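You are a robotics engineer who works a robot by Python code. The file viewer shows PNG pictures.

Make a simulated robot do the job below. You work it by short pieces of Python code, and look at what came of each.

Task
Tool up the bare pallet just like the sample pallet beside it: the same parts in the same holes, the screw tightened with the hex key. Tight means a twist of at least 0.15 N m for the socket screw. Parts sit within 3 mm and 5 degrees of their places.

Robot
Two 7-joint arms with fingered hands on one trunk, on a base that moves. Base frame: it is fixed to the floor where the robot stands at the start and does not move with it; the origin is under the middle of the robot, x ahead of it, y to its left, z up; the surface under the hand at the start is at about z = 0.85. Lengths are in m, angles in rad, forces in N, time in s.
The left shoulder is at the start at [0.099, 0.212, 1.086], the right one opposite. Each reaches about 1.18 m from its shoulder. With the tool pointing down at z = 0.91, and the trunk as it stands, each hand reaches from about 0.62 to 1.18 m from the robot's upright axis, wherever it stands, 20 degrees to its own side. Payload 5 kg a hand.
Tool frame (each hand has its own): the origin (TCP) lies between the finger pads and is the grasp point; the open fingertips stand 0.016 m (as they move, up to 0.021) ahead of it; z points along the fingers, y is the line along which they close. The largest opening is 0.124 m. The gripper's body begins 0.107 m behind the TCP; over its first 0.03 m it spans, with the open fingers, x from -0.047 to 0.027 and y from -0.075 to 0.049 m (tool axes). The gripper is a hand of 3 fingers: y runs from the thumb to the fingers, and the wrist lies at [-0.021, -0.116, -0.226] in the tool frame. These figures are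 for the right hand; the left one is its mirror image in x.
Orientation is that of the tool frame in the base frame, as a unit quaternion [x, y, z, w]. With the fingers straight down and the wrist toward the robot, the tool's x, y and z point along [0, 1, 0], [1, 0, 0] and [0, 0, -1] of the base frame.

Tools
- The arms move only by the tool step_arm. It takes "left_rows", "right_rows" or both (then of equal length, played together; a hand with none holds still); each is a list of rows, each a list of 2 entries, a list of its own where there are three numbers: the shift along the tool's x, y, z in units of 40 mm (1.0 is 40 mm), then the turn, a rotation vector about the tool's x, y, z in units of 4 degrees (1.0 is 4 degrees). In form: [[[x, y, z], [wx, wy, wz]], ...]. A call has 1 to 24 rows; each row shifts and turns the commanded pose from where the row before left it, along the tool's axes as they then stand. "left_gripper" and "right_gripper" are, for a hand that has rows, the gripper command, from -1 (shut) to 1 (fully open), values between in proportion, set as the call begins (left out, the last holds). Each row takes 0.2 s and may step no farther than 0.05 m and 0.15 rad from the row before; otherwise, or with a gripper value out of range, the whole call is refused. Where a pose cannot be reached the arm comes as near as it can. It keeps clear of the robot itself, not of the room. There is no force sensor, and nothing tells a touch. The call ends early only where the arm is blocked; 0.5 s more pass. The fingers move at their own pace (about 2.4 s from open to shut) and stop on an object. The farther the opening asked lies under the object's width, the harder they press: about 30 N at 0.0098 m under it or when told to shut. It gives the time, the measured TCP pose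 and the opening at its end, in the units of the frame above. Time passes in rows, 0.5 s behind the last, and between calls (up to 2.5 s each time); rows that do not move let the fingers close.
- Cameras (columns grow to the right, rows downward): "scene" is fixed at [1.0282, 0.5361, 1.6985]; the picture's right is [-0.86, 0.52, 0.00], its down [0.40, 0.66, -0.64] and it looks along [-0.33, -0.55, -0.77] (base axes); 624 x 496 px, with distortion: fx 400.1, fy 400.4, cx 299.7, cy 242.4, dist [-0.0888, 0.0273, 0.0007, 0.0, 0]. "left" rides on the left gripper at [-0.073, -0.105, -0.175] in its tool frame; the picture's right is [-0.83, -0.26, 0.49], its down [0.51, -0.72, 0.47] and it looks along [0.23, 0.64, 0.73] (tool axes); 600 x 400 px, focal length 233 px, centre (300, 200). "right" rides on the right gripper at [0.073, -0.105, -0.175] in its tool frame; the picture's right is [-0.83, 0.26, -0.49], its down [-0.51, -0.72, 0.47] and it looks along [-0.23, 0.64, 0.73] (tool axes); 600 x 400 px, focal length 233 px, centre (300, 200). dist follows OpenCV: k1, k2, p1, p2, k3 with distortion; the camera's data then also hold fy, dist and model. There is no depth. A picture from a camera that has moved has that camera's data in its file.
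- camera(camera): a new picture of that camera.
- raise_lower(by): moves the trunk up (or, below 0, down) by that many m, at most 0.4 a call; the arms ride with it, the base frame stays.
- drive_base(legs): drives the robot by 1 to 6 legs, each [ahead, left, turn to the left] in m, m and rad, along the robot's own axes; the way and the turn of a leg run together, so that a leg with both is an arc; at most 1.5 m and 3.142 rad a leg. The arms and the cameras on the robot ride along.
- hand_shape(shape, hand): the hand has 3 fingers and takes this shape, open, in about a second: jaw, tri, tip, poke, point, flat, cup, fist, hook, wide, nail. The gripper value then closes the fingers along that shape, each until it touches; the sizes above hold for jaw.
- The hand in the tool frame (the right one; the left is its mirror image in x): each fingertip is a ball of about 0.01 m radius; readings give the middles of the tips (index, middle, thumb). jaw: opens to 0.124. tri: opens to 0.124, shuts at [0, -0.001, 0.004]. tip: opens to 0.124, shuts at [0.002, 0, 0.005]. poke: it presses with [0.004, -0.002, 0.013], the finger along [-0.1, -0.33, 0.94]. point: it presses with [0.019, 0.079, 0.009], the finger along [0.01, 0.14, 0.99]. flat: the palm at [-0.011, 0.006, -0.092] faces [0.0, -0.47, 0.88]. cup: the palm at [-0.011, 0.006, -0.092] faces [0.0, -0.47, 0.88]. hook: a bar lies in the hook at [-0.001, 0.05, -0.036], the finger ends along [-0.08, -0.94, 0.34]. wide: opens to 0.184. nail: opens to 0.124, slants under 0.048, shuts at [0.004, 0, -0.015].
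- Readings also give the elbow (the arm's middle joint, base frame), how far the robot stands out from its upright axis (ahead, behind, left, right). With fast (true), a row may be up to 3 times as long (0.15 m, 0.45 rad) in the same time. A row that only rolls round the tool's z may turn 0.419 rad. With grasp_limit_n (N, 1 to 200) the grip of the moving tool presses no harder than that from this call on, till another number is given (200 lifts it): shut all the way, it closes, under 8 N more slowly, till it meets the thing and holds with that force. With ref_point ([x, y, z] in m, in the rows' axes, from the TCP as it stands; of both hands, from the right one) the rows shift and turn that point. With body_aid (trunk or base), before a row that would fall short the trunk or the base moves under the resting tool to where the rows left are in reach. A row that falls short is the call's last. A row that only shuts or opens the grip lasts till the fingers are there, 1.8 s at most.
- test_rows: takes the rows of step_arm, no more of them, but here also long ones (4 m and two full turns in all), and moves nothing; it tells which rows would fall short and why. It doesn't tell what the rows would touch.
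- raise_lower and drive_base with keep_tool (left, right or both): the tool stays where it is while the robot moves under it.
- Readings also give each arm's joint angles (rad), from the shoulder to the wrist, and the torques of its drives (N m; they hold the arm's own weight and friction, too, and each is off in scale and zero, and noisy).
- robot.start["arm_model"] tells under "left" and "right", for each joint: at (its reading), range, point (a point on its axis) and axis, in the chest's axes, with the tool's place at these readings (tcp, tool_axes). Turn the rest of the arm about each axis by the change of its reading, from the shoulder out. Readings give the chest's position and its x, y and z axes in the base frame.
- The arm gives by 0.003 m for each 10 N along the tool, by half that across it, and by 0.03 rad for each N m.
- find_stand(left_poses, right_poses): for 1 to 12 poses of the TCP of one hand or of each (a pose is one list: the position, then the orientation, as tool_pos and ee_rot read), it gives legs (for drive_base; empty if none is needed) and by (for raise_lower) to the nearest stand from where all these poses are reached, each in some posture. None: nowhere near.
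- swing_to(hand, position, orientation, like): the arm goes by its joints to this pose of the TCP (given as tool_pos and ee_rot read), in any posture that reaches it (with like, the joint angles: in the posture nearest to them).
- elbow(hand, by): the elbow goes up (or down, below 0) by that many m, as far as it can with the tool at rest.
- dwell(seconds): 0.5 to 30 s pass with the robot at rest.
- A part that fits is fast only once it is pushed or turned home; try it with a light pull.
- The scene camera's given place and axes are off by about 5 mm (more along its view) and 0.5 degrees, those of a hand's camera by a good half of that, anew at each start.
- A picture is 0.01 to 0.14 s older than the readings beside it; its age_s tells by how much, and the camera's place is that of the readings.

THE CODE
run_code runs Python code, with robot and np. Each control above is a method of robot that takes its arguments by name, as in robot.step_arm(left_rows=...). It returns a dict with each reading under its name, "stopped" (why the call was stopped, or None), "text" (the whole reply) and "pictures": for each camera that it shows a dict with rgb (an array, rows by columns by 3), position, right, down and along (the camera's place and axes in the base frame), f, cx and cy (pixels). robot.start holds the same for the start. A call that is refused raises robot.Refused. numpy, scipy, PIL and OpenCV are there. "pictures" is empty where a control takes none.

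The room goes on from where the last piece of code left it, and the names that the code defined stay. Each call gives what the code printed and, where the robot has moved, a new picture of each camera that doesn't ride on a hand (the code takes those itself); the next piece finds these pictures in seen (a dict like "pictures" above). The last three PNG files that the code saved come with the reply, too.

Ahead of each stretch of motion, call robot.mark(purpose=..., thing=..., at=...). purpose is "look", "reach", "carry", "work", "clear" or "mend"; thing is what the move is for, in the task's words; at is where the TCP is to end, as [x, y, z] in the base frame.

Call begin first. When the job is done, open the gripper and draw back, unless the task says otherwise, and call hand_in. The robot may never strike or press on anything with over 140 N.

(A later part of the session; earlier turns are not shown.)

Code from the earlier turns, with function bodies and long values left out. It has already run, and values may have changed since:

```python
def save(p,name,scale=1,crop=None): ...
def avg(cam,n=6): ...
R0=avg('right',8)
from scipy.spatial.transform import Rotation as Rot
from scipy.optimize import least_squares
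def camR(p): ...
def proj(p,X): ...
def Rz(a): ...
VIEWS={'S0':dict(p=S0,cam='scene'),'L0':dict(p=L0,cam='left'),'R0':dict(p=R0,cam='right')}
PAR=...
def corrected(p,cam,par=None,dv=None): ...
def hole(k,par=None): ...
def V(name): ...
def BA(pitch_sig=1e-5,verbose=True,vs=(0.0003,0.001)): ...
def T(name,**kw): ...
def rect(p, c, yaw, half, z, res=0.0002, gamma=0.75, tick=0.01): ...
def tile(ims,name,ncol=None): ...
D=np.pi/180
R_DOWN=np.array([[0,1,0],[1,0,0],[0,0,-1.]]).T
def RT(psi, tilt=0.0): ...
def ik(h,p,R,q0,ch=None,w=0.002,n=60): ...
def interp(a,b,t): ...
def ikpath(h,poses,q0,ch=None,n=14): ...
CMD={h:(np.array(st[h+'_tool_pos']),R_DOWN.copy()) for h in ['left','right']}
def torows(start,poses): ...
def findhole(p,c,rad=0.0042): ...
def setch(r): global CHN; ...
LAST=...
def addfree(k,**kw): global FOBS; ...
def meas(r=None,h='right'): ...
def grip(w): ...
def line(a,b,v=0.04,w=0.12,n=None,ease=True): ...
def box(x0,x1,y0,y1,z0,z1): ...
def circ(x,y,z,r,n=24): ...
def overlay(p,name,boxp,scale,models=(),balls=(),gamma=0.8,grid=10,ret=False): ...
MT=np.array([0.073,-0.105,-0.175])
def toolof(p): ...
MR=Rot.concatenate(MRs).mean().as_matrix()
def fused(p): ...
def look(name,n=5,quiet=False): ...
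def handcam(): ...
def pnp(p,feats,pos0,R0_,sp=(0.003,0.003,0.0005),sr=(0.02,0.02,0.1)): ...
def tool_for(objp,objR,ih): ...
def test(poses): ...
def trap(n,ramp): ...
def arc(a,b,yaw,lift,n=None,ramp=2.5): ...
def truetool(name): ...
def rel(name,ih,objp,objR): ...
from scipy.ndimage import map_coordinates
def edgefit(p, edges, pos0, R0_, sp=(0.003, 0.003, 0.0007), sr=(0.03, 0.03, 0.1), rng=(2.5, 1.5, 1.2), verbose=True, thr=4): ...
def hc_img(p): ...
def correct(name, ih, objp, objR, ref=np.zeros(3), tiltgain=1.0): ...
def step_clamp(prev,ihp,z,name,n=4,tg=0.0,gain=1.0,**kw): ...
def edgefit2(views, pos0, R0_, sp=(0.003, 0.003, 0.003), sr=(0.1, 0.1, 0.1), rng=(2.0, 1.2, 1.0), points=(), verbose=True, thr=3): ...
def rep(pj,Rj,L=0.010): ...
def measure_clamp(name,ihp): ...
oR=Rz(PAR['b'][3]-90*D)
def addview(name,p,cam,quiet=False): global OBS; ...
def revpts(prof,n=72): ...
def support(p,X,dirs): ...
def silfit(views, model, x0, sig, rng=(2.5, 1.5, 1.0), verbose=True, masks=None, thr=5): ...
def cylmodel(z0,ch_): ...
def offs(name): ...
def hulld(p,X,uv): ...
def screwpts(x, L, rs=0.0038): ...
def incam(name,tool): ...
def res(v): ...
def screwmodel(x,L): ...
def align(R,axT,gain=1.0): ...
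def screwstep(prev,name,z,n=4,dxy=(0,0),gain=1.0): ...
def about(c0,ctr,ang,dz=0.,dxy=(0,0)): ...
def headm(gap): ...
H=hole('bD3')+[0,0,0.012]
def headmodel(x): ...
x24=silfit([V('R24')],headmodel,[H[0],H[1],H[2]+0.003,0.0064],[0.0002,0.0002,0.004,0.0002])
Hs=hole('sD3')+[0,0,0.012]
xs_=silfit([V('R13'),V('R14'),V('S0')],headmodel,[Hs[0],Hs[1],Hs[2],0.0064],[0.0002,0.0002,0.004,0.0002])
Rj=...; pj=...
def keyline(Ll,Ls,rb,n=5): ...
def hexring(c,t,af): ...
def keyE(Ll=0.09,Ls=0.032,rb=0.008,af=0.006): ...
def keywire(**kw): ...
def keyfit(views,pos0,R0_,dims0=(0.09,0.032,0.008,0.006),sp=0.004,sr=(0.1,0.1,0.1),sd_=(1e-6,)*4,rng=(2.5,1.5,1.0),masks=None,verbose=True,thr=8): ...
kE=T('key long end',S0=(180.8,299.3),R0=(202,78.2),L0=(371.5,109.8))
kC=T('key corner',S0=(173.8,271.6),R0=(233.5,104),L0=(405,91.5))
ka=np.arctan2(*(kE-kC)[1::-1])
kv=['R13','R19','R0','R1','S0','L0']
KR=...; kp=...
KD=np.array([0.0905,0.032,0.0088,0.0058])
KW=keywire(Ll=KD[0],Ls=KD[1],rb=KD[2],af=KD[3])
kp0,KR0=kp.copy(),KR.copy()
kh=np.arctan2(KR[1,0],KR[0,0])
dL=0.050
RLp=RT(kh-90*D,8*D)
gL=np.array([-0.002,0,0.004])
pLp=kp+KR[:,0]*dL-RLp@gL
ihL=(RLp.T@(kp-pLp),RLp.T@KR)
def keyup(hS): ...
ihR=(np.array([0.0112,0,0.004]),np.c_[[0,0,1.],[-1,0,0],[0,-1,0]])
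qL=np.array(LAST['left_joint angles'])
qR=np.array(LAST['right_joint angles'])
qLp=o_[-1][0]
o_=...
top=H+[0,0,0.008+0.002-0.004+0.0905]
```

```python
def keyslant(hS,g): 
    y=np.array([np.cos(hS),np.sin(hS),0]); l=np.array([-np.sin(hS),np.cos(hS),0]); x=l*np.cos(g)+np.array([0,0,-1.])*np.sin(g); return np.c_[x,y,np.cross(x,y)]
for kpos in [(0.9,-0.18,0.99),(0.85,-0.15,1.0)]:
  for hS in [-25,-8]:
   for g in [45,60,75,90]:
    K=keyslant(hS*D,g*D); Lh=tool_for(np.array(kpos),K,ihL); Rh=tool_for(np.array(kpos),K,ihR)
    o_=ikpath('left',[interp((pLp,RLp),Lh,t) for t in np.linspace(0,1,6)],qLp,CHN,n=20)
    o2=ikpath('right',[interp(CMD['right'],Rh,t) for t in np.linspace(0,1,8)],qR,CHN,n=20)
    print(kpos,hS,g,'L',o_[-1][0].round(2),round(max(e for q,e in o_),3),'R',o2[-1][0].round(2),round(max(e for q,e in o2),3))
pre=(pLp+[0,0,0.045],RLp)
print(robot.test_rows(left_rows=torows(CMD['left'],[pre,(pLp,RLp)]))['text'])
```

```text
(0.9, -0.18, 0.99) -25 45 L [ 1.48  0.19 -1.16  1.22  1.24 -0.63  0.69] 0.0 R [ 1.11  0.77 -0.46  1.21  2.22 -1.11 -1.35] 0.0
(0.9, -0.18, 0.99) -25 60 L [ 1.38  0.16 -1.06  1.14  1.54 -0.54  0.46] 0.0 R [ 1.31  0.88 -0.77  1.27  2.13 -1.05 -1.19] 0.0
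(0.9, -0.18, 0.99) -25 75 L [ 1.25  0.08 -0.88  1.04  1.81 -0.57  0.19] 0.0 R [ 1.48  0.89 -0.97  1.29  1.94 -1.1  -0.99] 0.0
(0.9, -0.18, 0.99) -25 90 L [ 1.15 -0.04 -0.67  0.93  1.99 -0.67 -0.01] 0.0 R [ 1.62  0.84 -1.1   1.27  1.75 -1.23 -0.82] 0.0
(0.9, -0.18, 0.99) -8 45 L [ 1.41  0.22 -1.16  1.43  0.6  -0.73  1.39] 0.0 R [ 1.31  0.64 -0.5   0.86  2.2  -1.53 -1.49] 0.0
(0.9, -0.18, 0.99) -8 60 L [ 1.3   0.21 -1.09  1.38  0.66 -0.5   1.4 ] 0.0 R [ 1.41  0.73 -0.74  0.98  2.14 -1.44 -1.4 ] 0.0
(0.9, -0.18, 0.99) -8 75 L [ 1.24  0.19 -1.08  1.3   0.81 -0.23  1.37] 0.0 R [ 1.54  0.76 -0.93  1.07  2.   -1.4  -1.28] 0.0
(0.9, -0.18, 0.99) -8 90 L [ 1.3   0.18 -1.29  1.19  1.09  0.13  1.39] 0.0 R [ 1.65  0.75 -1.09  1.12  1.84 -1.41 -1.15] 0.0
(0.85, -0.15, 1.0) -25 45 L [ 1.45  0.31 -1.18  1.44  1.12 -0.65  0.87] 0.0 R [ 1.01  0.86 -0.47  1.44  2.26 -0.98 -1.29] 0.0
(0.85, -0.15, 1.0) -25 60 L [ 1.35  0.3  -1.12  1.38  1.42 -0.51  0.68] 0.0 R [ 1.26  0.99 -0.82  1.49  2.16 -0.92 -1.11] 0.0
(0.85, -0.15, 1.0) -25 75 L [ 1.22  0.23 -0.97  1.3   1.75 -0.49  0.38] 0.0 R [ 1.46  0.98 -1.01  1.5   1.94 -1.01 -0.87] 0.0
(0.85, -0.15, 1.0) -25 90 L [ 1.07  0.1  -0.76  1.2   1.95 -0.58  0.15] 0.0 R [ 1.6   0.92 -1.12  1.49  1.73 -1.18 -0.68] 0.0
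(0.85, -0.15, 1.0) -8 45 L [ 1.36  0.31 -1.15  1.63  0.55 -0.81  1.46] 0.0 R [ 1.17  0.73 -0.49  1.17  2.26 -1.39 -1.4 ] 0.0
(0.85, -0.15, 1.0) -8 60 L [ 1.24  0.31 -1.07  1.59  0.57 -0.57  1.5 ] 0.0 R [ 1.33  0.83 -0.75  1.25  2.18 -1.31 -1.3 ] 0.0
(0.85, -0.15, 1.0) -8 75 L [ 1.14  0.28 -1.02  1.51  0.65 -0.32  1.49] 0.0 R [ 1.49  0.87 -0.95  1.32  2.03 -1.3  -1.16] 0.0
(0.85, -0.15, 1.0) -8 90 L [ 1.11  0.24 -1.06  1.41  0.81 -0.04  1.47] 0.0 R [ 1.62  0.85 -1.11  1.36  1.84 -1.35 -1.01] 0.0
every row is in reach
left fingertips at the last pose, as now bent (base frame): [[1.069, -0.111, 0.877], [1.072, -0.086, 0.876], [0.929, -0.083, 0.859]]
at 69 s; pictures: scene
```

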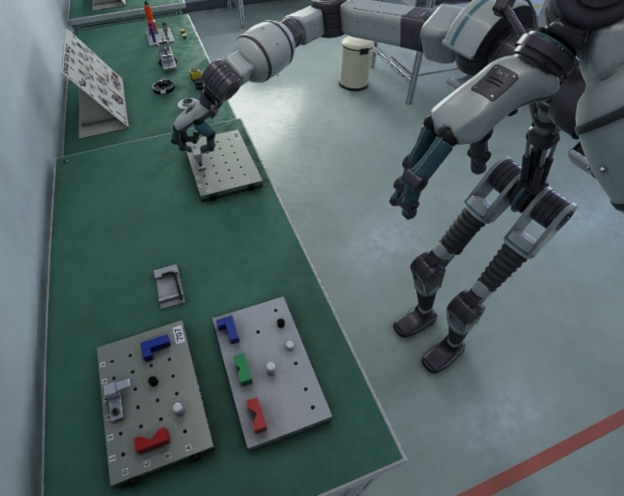

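```python
MTs={'right':MT.copy(),'left':np.array([-0.073,-0.105,-0.175])}
Mx=np.diag([-1,1,1.]); MRs={'right':MR.copy(),'left':np.c_[-Mx@MR[:,0],Mx@MR[:,1],Mx@MR[:,2]]}; print(MRs['left'].T)
def toolof(p,h='right'):
    R=camR(p)@MRs[h].T; return p['position']-R@MTs[h],R
def fused(p,h='right'):
    tp,tR=toolof(p,h); mp,mR=meas(None,h); cp,cR=CMD[h]
    if np.linalg.norm(mp-cp)<0.003 and Rot.from_matrix(mR@cR.T).magnitude()<0.008 and h=='right':
        P_=0.25*tp+0.25*mp+0.5*cp; R_=Rot.from_matrix([tR,mR,cR]).mean([1,1,1]).as_matrix()
    else:
        P_=(tp+mp)/2; R_=Rot.from_matrix([tR,mR]).mean().as_matrix()
    q=dict(p); q['position']=P_+R_@MTs[h]; q['right'],q['down'],q['along']=(R_@MRs[h]).T; q['tool']=(P_,R_); q['tips']=np.array(LAST[h+'_fingertips'])
    return q
def look(name,n=5,quiet=False,h=None):
    h=h or ('left' if name[0]=='L' else 'right')
    p=fused(avg(h,n),h); addview(name,p,h,quiet); return p
def handcam(h='right'):
    M_=MRs[h]; return corrected(dict(position=MTs[h].copy(),right=M_[:,0],down=M_[:,1],along=M_[:,2],f=R0['f'],cx=300.,cy=200.),h)
def hc_img(p,h='right'):
    q=handcam(h); q['rgb']=p['rgb']; return q
def truetool(name):
    q=V(name); hc=handcam(VIEWS[name]['cam']); R=camR(q)@camR(hc).T; return q['position']-R@hc['position'],R
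def offs(name):
    h=VIEWS[name]['cam']; tp,tR=truetool(name); print('true-cmd mm',((tp-CMD[h][0])*1000).round(2),Rot.from_matrix(tR@CMD[h][1].T).as_rotvec().round(4),'true',tp); return tp-CMD[h][0]
def play2(left=None,right=None,gl=None,gr=None,**kw):
    global LAST
    P_={h:list(v) for h,v in (('left',left),('right',right)) if v is not None}; G_={'left':gl,'right':gr}; n=max(len(v) for v in P_.values())
    for h in P_: P_[h]+=[P_[h][-1]]*(n-len(P_[h]))
    for i in range(0,n,24):
        a={h+'_rows':torows(CMD[h],v[i:i+24]) for h,v in P_.items()}
        if i==0: a.update({h+'_gripper':G_[h] for h in P_ if G_[h] is not None})
        r=robot.step_arm(**a,**kw); LAST=r
        for h,v in P_.items(): c=v[i:i+24][-1]; CMD[h]=(np.array(c[0],float),c[1].copy())
        if r['stopped']: print('STOPPED',r['stopped']); print(r['text']); break
    for h in P_:
        p,R=meas(r,h); print(h,'t',r['time_s'],'pos',p,'err mm',((p-CMD[h][0])*1000).round(1),'rot err',Rot.from_matrix(R@CMD[h][1].T).as_rotvec().round(4),'w',r[h+'_grip_width'])
        print('  q',r[h+'_joint angles'],'tau',r[h+'_joint torques'],'tips',r[h+'_fingertips'])
    return r
def flow(a,b,ramp=2.5,vmax=1.15,wmax=2.0,nmin=3):
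    for m_ in range(nmin,80):
        out=[interp(a,b,v) for v in trap(m_,ramp)]
        rw=np.linalg.norm(np.array(torows(a,out)),axis=2).max(0)
        if rw[0]<vmax and rw[1]<wmax: break
    return out
robot.mark(purpose='reach',thing='hex key',at=[float(x) for x in pLp])
r=robot.hand_shape(shape='tip',hand='left'); print(r['left_fingertips'],r['left_grip_width'])
path=flow(CMD['left'],(pLp+[0,0,0.04],RLp),ramp=4); print(len(path))
r=play2(left=path,gl=grip(0.026))
L25=look('L25',6); BA(vs=(0.0008,0.002),verbose=False); print(PAR['left']); offs('L25'); save(L25,'l.png',2)
tp,tR=truetool('L25'); balls=[(tp+tR@np.array(t),0.0095) for t in LAST['left_fingertips']]
overlay(V('L25'),'a.png',(255,200,385,310),8,[(KW,kp0,KR0)],balls=balls[::2],gamma=0.7)
```

```text
[[-0.8295 -0.2631  0.4926]
 [ 0.5082 -0.7214  0.4704]
 [ 0.2316  0.6406  0.7321]]
[[-0.0003, 0.0715, 0.0022], [0.0132, -0.0039, -0.0545], [0.0003, -0.0718, 0.002]] 0.1164
19
left t 74.4 pos [ 1.0001 -0.0931  0.9092] err mm [ 0.  -1.1 -0.8] rot err [-0.0013  0.0063 -0.0003] w 0.0249
  q [1.695, -0.003, -1.47, 0.99, 0.621, -1.035, 1.061] tau [54.13, -1.37, 13.98, 3.28, -1.12, 0.87, 0.74] tips [[-0.0018, 0.0235, 0.0047], [0.0134, -0.0045, -0.0562], [0.0005, -0.0235, 0.0044]]
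L25 1 sA5 r 0.0037
[ 0.0002 -0.0016 -0.0002 -0.0034  0.0026  0.0013]
true-cmd mm [ 0.88 -1.25 -0.96] [-0.0014  0.0051 -0.0005] true [ 1.0009 -0.0932  0.9091]
at 74 s; pictures: scene, l.png, a.png
```

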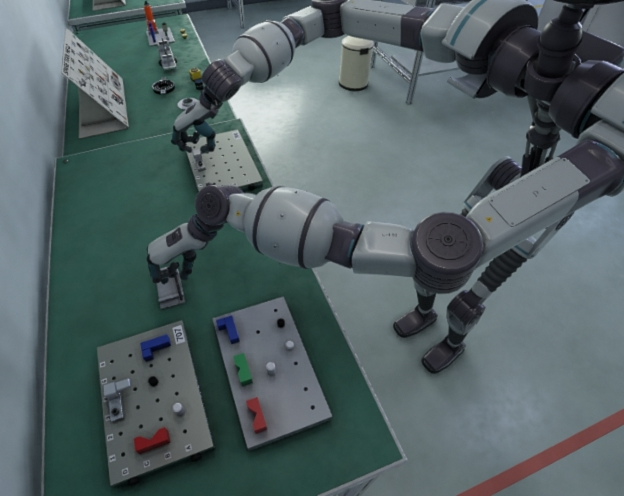

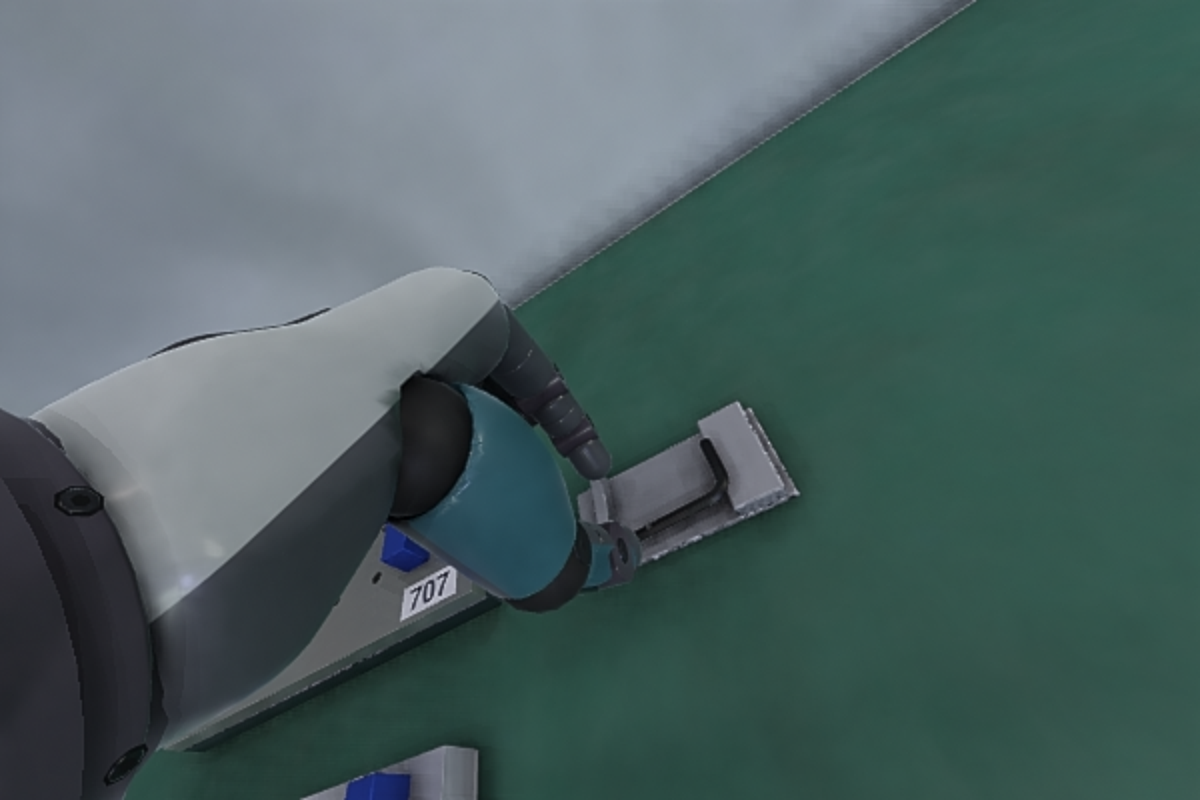

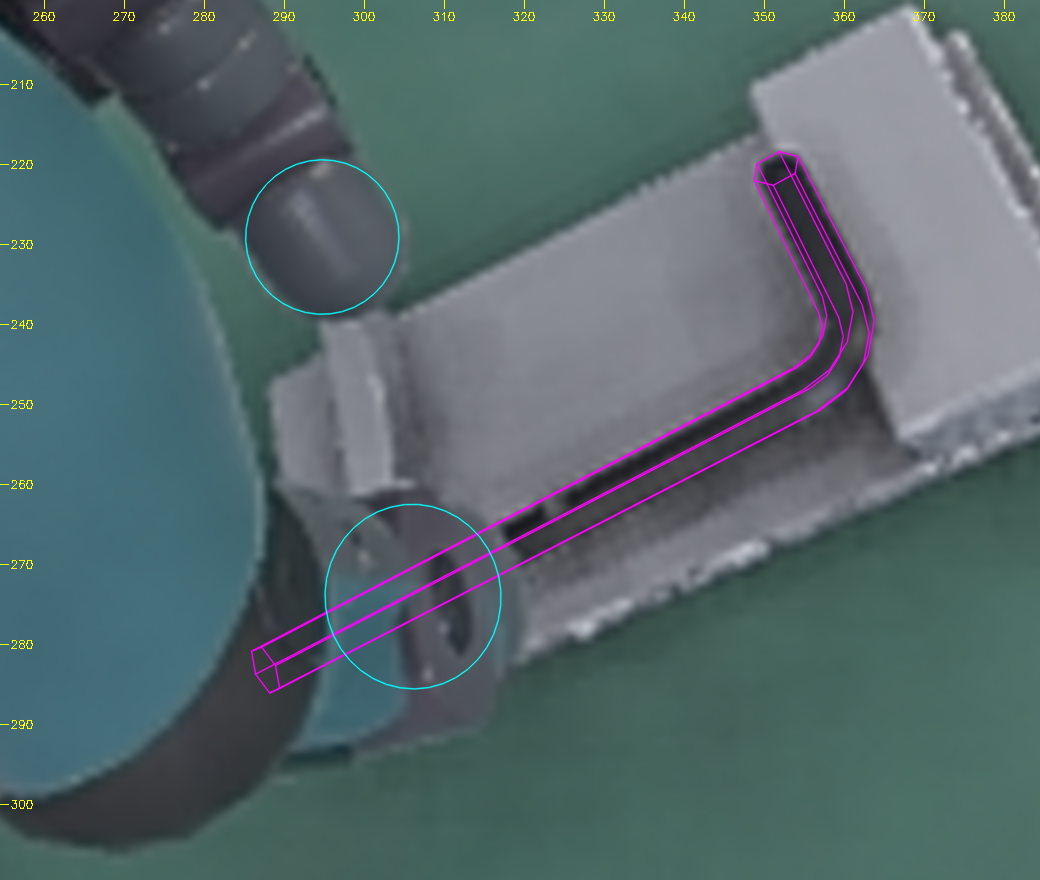

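```python
addfree('hIF',R19=(196.3,15.2),S0=(154.5,277.8),R0=(244.5,97.5),L25=(348.2,210))
addfree('hOF',S0=(153.3,269.2),R0=(252.5,104.3),R19=(206.7,26.3),L25=(368.6,200))
addfree('hIN',R19=(163,15.8),R13=(434.6,318.8),L25=(366.6,254.8))
d=BA(vs=(0.0008,0.002),verbose=False); print(PAR['left'],d['L25'].round(2).tolist()); o=offs('L25')
kp0,KR0,_=keyfit([V(n) for n in kv+['L25']],kp0,KR0,dims0=KD,sr=(0.02,0.01,0.05),masks=[lambda q,c:(c[:,1]<0.008)&(c[:,0]<0.08)]+[None]*5+[lambda q,c:q[:,0]>321])
RLp=RT(kh-90*D,5*D); gL=np.array([-0.0018,0,0.0045]); pLp=kp0+KR0[:,0]*dL+[0,0,0.0008]-RLp@gL; print(pLp)
r=play2(left=line(CMD['left'],(pLp-0.7*o,RLp),n=7),gl=grip(0.018))
L26=look('L26',6)
def keyL(name,init,**kw):
    return keyfit([hc_img(VIEWS[name]['p'],'left')],*init,dims0=KD,masks=[lambda q,c:q[:,0]>322],**kw)[:2]
tp,tR=truetool('L26'); ihL=keyL('L26',(tR.T@(kp0-tp),tR.T@KR0),sp=0.0015,sr=(0.005,0.005,0.01)); print('pinch point of key in tool',ihL[0]+ihL[1][:,0]*dL); offs('L26')
overlay(hc_img(L26,'left'),'a.png',(255,190,395,300),8,[(KW,*ihL)],balls=[(np.array(t),0.0095) for t in LAST['left_fingertips'][::2]],gamma=0.7)
```

```text
[ 0.0005 -0.0018 -0.0001 -0.0038  0.0023  0.0012] [[-0.02, -0.02], [-0.2, 0.42], [0.11, -0.03], [0.1, -0.35]]
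true-cmd mm [ 0.93 -1.21 -1.  ] [-0.0013  0.0052  0.    ] true [ 1.001  -0.0932  0.909 ]
 d mm [-0.16 -0.04  0.78] deg [-0.04 -0.02  0.07] dims [90.5 32.   8.8  5.8] sd [0.11 0.17 0.18] [0.5  0.22 0.21] [(85, 0.19), (54, 0.15), (130, 0.17), (129, 0.2), (126, 0.2), (128, 0.27), (75, 0.26)]
[ 1.0002 -0.0924  0.8706]
left t 76.3 pos [ 0.9999 -0.0923  0.8728] err mm [ 0.4 -0.8  1.5] rot err [-0.0023  0.0024 -0.0014] w 0.0173
  q [1.67, -0.035, -1.478, 0.908, 0.665, -1.002, 1.019] tau [55.59, -2.89, 13.28, 3.18, -1.16, 0.87, 0.84] tips [[-0.0019, 0.0192, 0.0057], [0.0128, -0.004, -0.0563], [0.0002, -0.0204, 0.004]]
L26 0  r None
 d mm [-0.77  0.31  0.33] deg [-0.02 -0.05 -0.02] dims [90.5 32.   8.8  5.8] sd [0.22 0.84 1.12] [0.28 0.29 0.45] [(49, 0.24)]
pinch point of key in tool [-0.0019  0.0002  0.0078]
true-cmd mm [ 0.37 -1.46  1.42] [-0.0022  0.0028 -0.0002] true [ 0.9999 -0.093   0.8727]
at 76 s; pictures: scene, a.png
```

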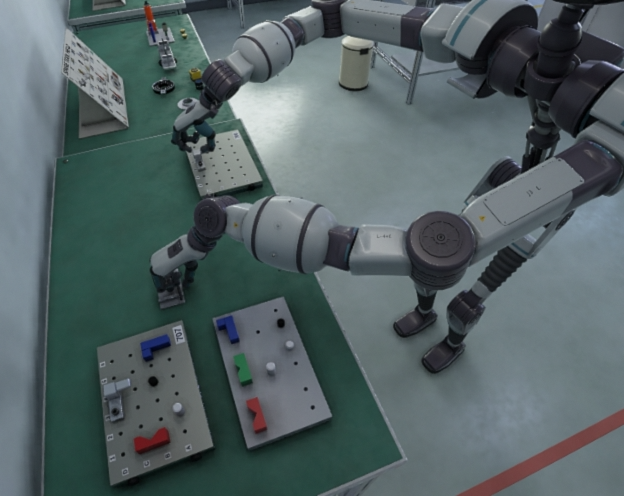

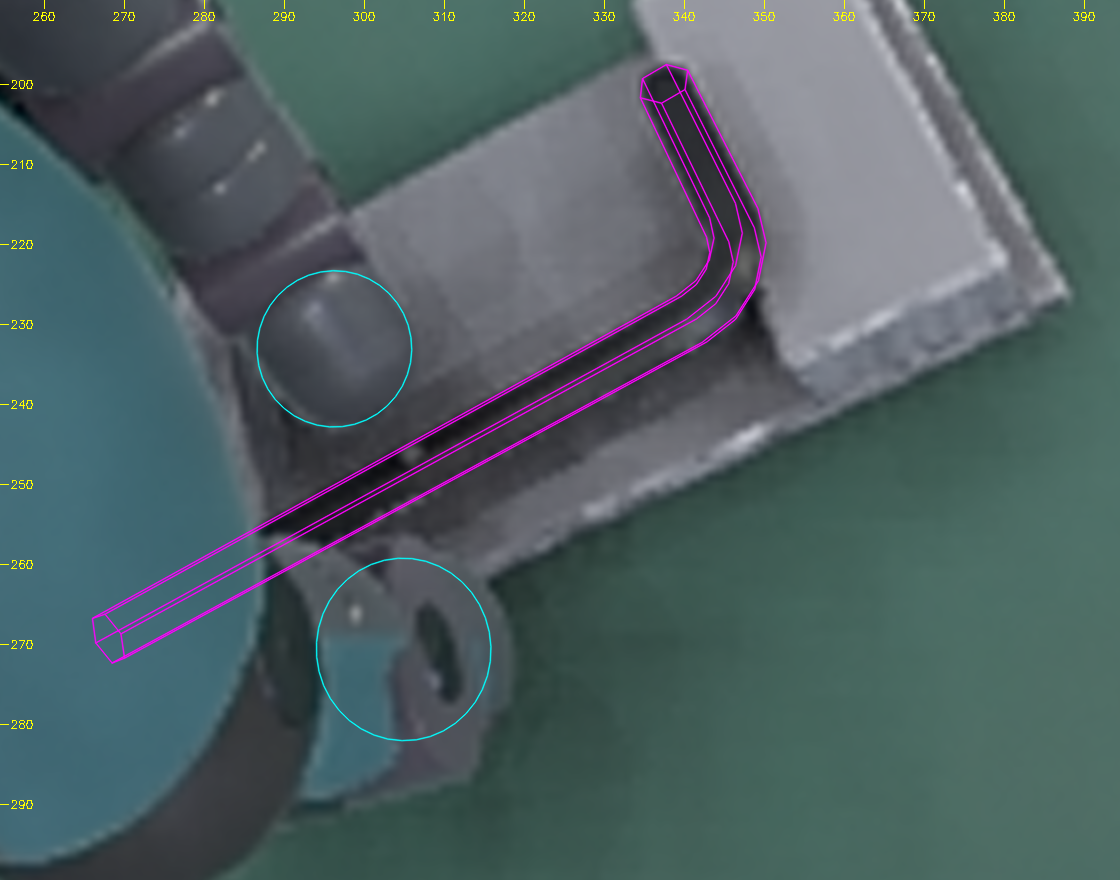

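```python
c0=CMD['left']; c1=(c0[0]+[0,0,-0.002],c0[1])
r=play2(left=[c1,c1])
r=play2(left=[c1],gl=-1,grasp_limit_n=15)
L27=look('L27',6); tp,tR=truetool('L27'); offs('L27')
ihL=keyL('L27',(tR.T@(kp0-tp),tR.T@KR0),sp=0.001,sr=(0.1,0.005,0.03)); print('pinch point of key in tool',ihL[0]+ihL[1][:,0]*dL)
overlay(hc_img(L27,'left'),'a.png',(255,190,395,300),8,[(KW,*ihL)],balls=[(np.array(t),0.0095) for t in LAST['left_fingertips'][::2]],gamma=0.7)
```

```text
left t 76.9 pos [ 0.9999 -0.092   0.8711] err mm [ 0.4 -0.5  1.8] rot err [-0.0023  0.0024 -0.0014] w 0.0176
  q [1.669, -0.035, -1.48, 0.906, 0.663, -0.998, 1.019] tau [54.23, -3.16, 12.93, 2.78, -1.14, 0.86, 0.74] tips [[-0.0019, 0.0192, 0.0057], [0.0128, -0.004, -0.0563], [0.0002, -0.0204, 0.004]]
left t 78.4 pos [ 0.9998 -0.092   0.871 ] err mm [ 0.3 -0.5  1.7] rot err [-0.0023  0.0024 -0.0014] w 0.002
  q [1.669, -0.035, -1.48, 0.904, 0.663, -0.998, 1.019] tau [54.42, -2.85, 12.37, 3.18, -1.21, 0.81, 0.66] tips [[-0.0044, 0.0089, 0.0052], [0.013, -0.0039, -0.0652], [0.0015, -0.0108, 0.0027]]
L27 0  r None
true-cmd mm [ 0.46 -0.52  0.99] [-0.0023  0.003  -0.0013] true [ 1.     -0.092   0.8703]
 d mm [-0.39 -0.23  0.26] deg [ 2.27 -0.02  0.77] dims [90.5 32.   8.8  5.8] sd [0.65 0.84 0.96] [6.25 0.29 1.43] [(19, 0.52)]
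pinch point of key in tool [-0.0025  0.0006  0.0053]
at 78 s; pictures: scene, a.png
```

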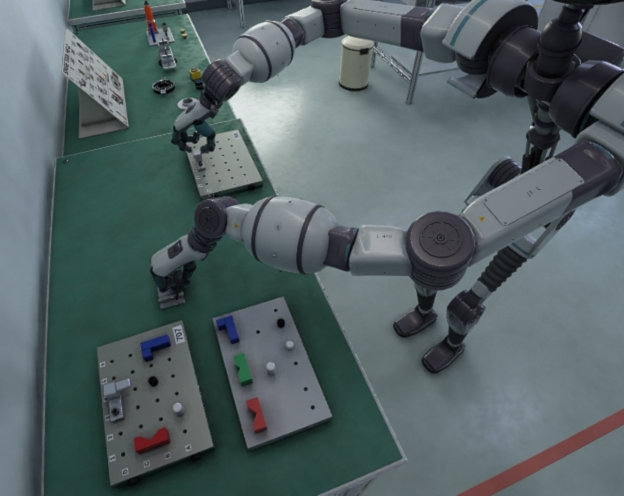

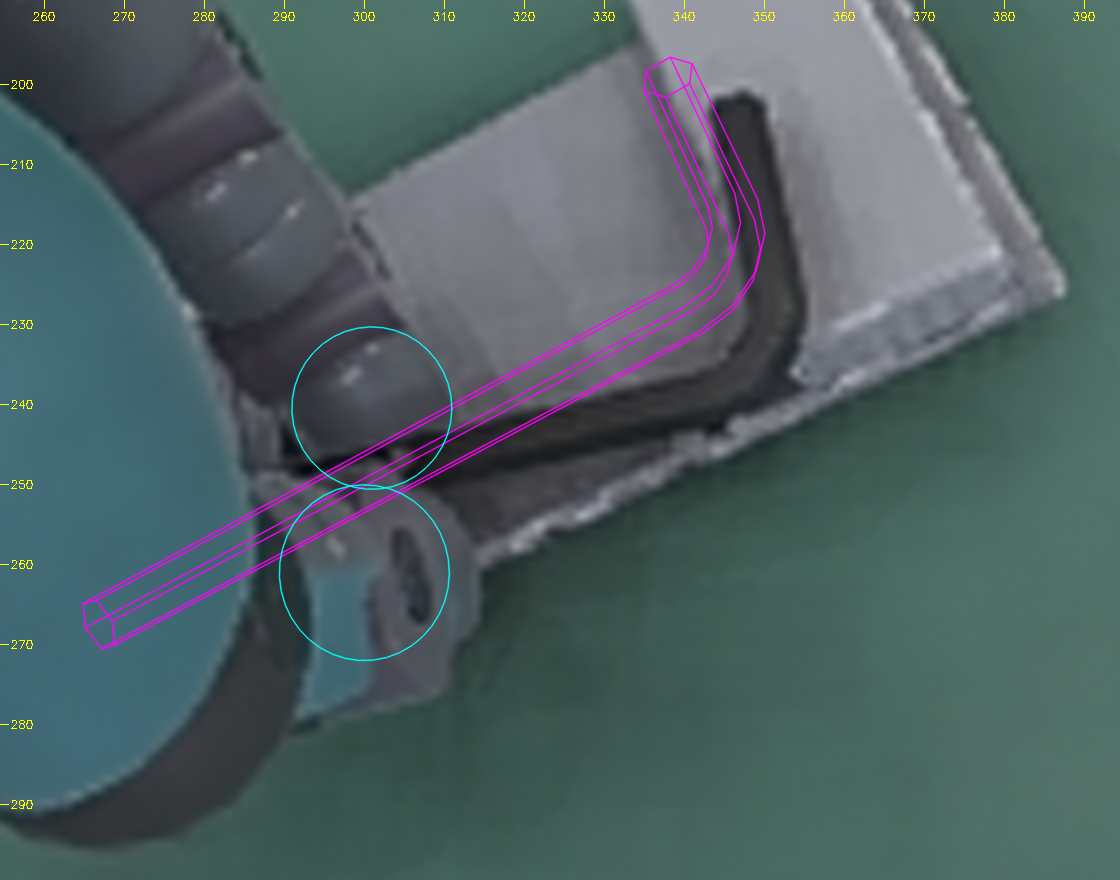

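```python
robot.mark(purpose='carry',thing='hex key',at=[0.93,-0.17,0.95])
c0=CMD['left']
r=play2(left=line(c0,(c0[0]+[0,0,0.035],c0[1]),n=6))
L28=look('L28',6); tp,tR=truetool('L28'); offs('L28')
S28=avg('scene',8); R28=avg('right',6)
tile([overlay(hc_img(L28,'left'),'',(270,185,380,290),8,balls=[(np.array(t),0.0095) for t in LAST['left_fingertips'][::2]],gamma=0.7,ret=True),overlay(corrected(S28,'scene'),'',(140,240,200,315),11,gamma=0.6,ret=True)],'a.png')
save(R28,'r.png',1.5)
```

```text
left t 80.1 pos [ 0.9989 -0.0912  0.9063] err mm [-0.6  0.3  2. ] rot err [-0.0023  0.0024 -0.0014] w 0.0006
  q [1.71, -0.014, -1.475, 0.96, 0.693, -1.045, 1.021] tau [54.79, -2.87, 13.43, 2.51, -1.16, 0.83, 0.65] tips [[-0.0027, 0.0078, 0.0051], [0.0122, -0.002, -0.0715], [0.0008, -0.0123, 0.0024]]
L28 0  r None
true-cmd mm [-0.76  0.27  1.23] [-0.0016  0.0026 -0.0007] true [ 0.9988 -0.0912  0.9055]
at 80 s; pictures: scene, a.png, r.png
```

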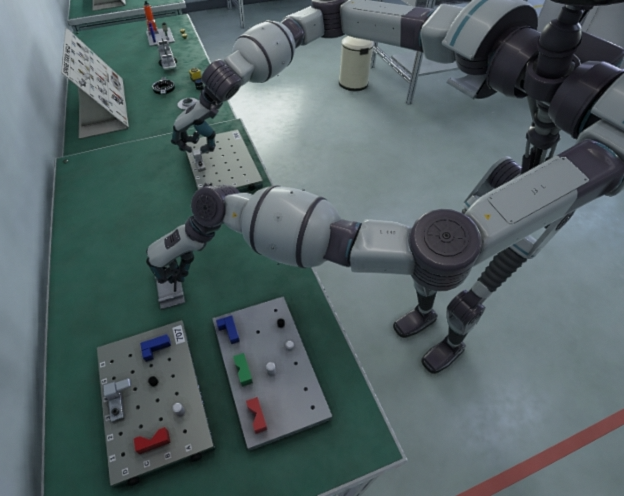

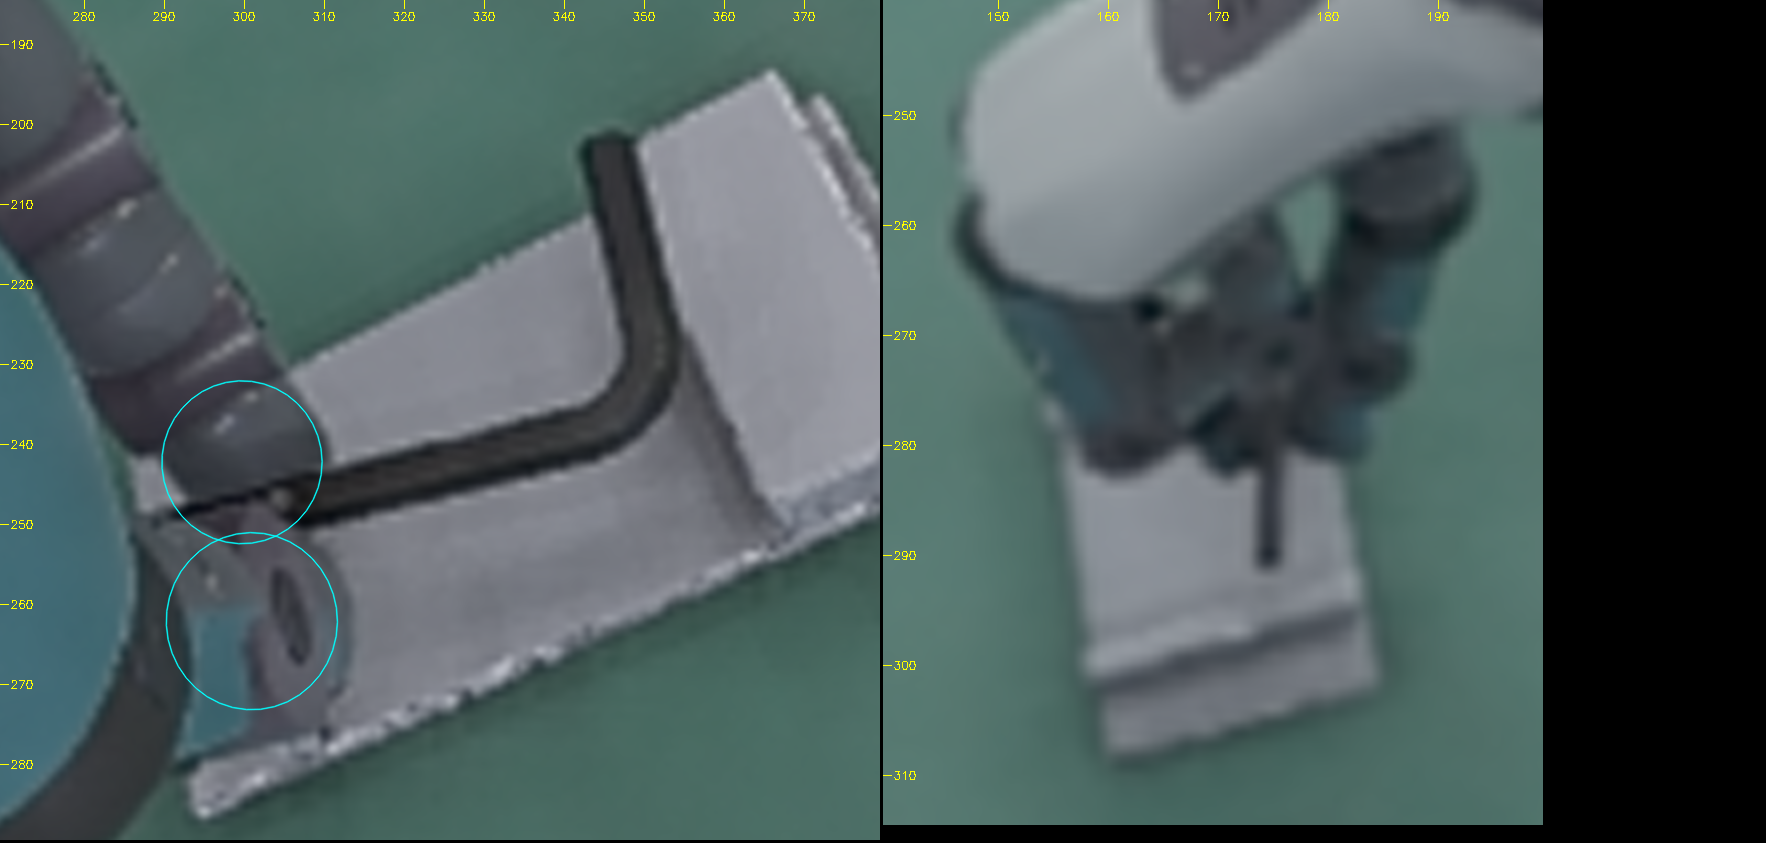

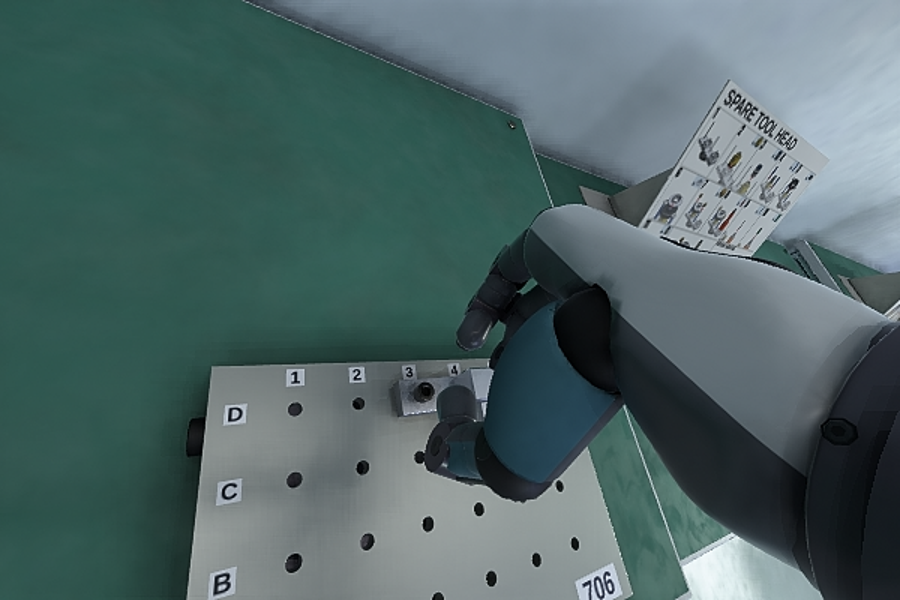

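```python
def keypts(obs,pos0,R0_,prior=None,sp=0.02,sr=0.5):
    # obs: (camera,'S'|'C'|'L'|number along the long leg, uv)
    named={'S':np.array([0,KD[1]-0.001,0]),'L':np.array([KD[0]-0.001,0,0]),'C':np.array([KD[2]*0.293,KD[2]*0.293,0])}
    def pose(x): return pos0+x[:3],Rot.from_rotvec(x[3:]).as_matrix()@R0_
    def res(x):
        P_,R=pose(x); r_=[]
        for p,k,uv in obs:
            if k in named: r_+=list((proj(p,P_+R@named[k])[0]-uv)/0.5)
            else:
                a_,b_=proj(p,[P_+R@[0.02,0,0],P_+R@[0.08,0,0]]); t=(b_-a_)/np.linalg.norm(b_-a_); r_.append(((np.array(uv)-a_)@[-t[1],t[0]])/0.4)
        if prior: r_+=list(prior(P_,R))
        return np.r_[r_,x[:3]/sp,x[3:]/sr]
    s_=least_squares(res,np.zeros(6),x_scale=0.001); print(' pts res',s_.fun[:-6].round(1)); return pose(s_.x)
def intool(cam,tool):
    tp,tR=tool; q=dict(cam); q['position']=tR.T@(cam['position']-tp); q['right'],q['down'],q['along']=(tR.T@camR(cam)).T; return q
hl=hc_img(L28,'left'); sl=intool(corrected(S28,'scene'),(tp,tR))
pinch=np.array([-0.001,-0.002,0.004])
def onaxis(P_,R): 
    v=R.T@(pinch-P_); return v[1:]/0.0015
i0=keypts([(hl,'S',(345.5,203)),(hl,'C',(348.5,235.3)),(hl,1,(312,246.3)),(sl,'L',(174.5,290.8)),(sl,1,(174.8,283))],*ihL,prior=onaxis)
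kk=keyfit([hl,sl],*i0,dims0=KD,sp=0.001,sr=(0.1,0.05,0.05),masks=[lambda q,c:q[:,0]>312,lambda q,c:q[:,1]>283]); ihL=kk[:2]; print(ihL,ihL[1].T@(pinch-ihL[0]))
tile([overlay(hl,'',(270,185,380,290),7,[(KW,*ihL)],gamma=0.7,ret=True),overlay(sl,'',(140,240,200,315),10,[(KW,*ihL)],gamma=0.6,ret=True)],'a.png')
K=keyslant(-15*D,50*D); kpos=np.array([0.92,-0.2,0.98])
Lh=tool_for(kpos,K,ihL); Rh=tool_for(kpos,K,ihR); Rpre=(Rh[0]-Rh[1][:,2]*0.05,Rh[1])
pl=flow(CMD['left'],Lh); 
cur=np.arctan2(CMD['right'][1][1,1],CMD['right'][1][0,1]); pr=arc(CMD['right'],Rpre,75*D-cur,0.03); print(len(pl),len(pr))
pl=[interp(CMD['left'],Lh,v) for v in trap(len(pr),4)]
t_=robot.test_rows(left_rows=torows(CMD['left'],pl+[Lh]),right_rows=torows(CMD['right'],pr+[Rh])); print(t_['text'])
o_=ikpath('left',pl,LAST['left_joint angles'],CHN); o2=ikpath('right',pr,LAST['right_joint angles'],CHN); print(o_[-1],o2[-1])
```

```text
pts res [-0.4  0.5  0.3 -1.   1.3 -1.2  0.  -0.4 -0.9  1. ]
 d mm [-0.3   1.13  1.26] deg [ 3.59  2.28 -1.45] dims [90.5 32.   8.8  5.8] sd [0.26 0.45 1.38] [1.37 1.12 0.43] [(68, 0.21), (26, 0.32)]
(array([-0.0507, -0.0139,  0.002 ]), array([[ 0.968 , -0.2507, -0.0103],
       [ 0.2507,  0.9646,  0.0818],
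       [-0.0105, -0.0818,  0.9966]])) [ 0.0511 -0.0011  0.0025]
9 17
every row is in reach
left fingertips at the last pose, as now bent (base frame): [[0.936, -0.174, 0.939], [0.947, -0.106, 0.978], [0.917, -0.166, 0.943]]
right fingertips at the last pose, as now bent (base frame): [[0.927, -0.196, 1.009], [0.932, -0.247, 1.024], [0.92, -0.232, 0.979]]
(array([ 1.4944,  0.0722, -1.1011,  1.053 ,  1.1993, -0.8377,  0.9839]), np.float64(4.1743587426726964e-16)) (array([ 1.3737,  0.758 , -0.636 ,  0.9112,  2.2629, -1.4156, -1.4414]), np.float64(6.710493672642873e-16))
at 80 s; pictures: scene, a.png
```

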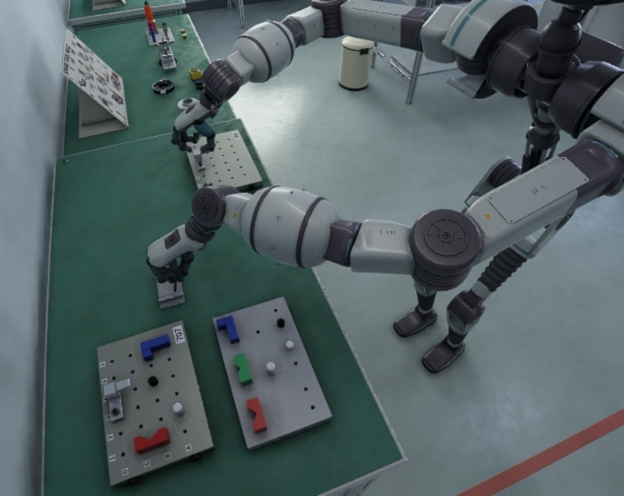

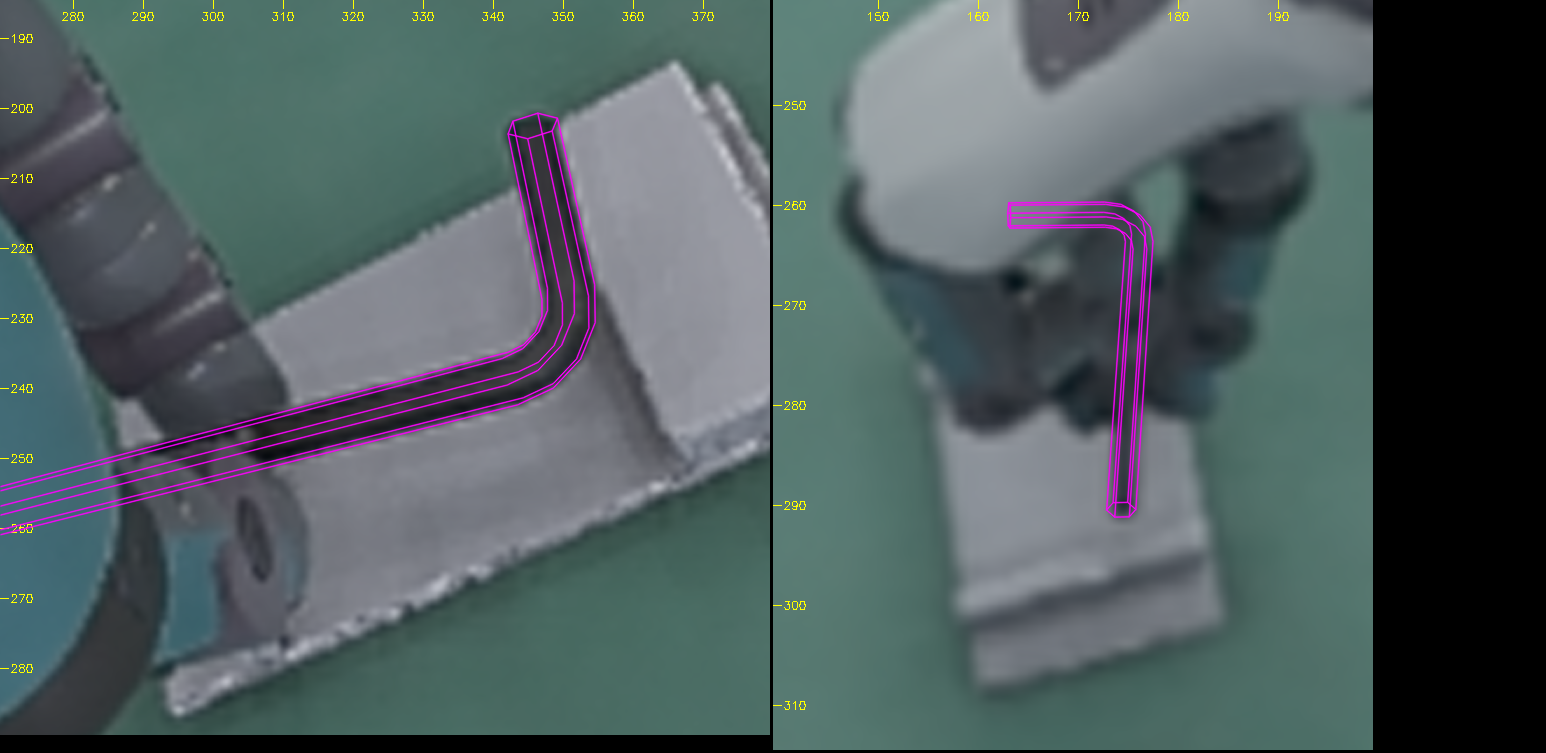

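```python
robot.mark(purpose='reach',thing='hex key',at=[float(x) for x in Rh[0]])
r=robot.hand_shape(shape='tri',hand='right')
r=play2(left=pl,right=pr,gr=grip(0.026))
L29=look('L29',6); R29=look('R29',6); S29=avg('scene',8); offs('L29'); offs('R29')
tp,tR=truetool('L29'); kw=(tp+tR@ihL[0],tR@ihL[1])
tile([overlay(V('L29'),'',(270,175,390,290),6,[(KW,*kw)],gamma=0.7,ret=True),overlay(V('R29'),'',(235,205,345,320),6,[(KW,*kw)],gamma=0.6,ret=True)],'a.png')
save(L29,'l.png',1.5); save(R29,'r.png',1.5)
```

```text
left t 85.0 pos [ 0.929  -0.167   0.9418] err mm [-0.9 -0.5  1.2] rot err [-0.0001 -0.0003 -0.0053] w 0.0
  q [1.494, 0.07, -1.108, 1.042, 1.213, -0.831, 0.972] tau [53.25, -3.1, 12.65, 7.4, 0.11, 1.61, 0.55] tips [[-0.0055, 0.0035, 0.0036], [0.0122, -0.002, -0.0715], [0.0015, -0.0068, 0.0017]]
right t 85.0 pos [ 0.9207 -0.2372  1.0219] err mm [-1.1 -0.8  0.5] rot err [-0.0009 -0.0036  0.0022] w 0.0274
  q [1.461, 0.822, -0.908, 0.902, 2.478, -1.349, -1.527] tau [42.64, 13.69, 16.58, 7.33, 1.84, 0.09, 0.04] tips [[0.012, 0.022, 0.0048], [-0.0132, 0.0223, 0.0044], [0.0004, -0.0247, 0.0034]]
L29 14 bA6 bB2 bB3 bB4 bB5 bB6 bC1 bC2 bC3 bC4 bD1 sC6 sD5 sD6 r 0.0037
R29 1 tH1 r 0.0041
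true-cmd mm [-0.1  -0.34  1.48] [-0.0007 -0.0005 -0.0036] true [ 0.9298 -0.1669  0.9421]
true-cmd mm [-0.55 -0.28  0.43] [ 0.0003 -0.0022  0.0015] true [ 0.9213 -0.2367  1.0218]
at 85 s; pictures: scene, a.png, l.png, r.png
```

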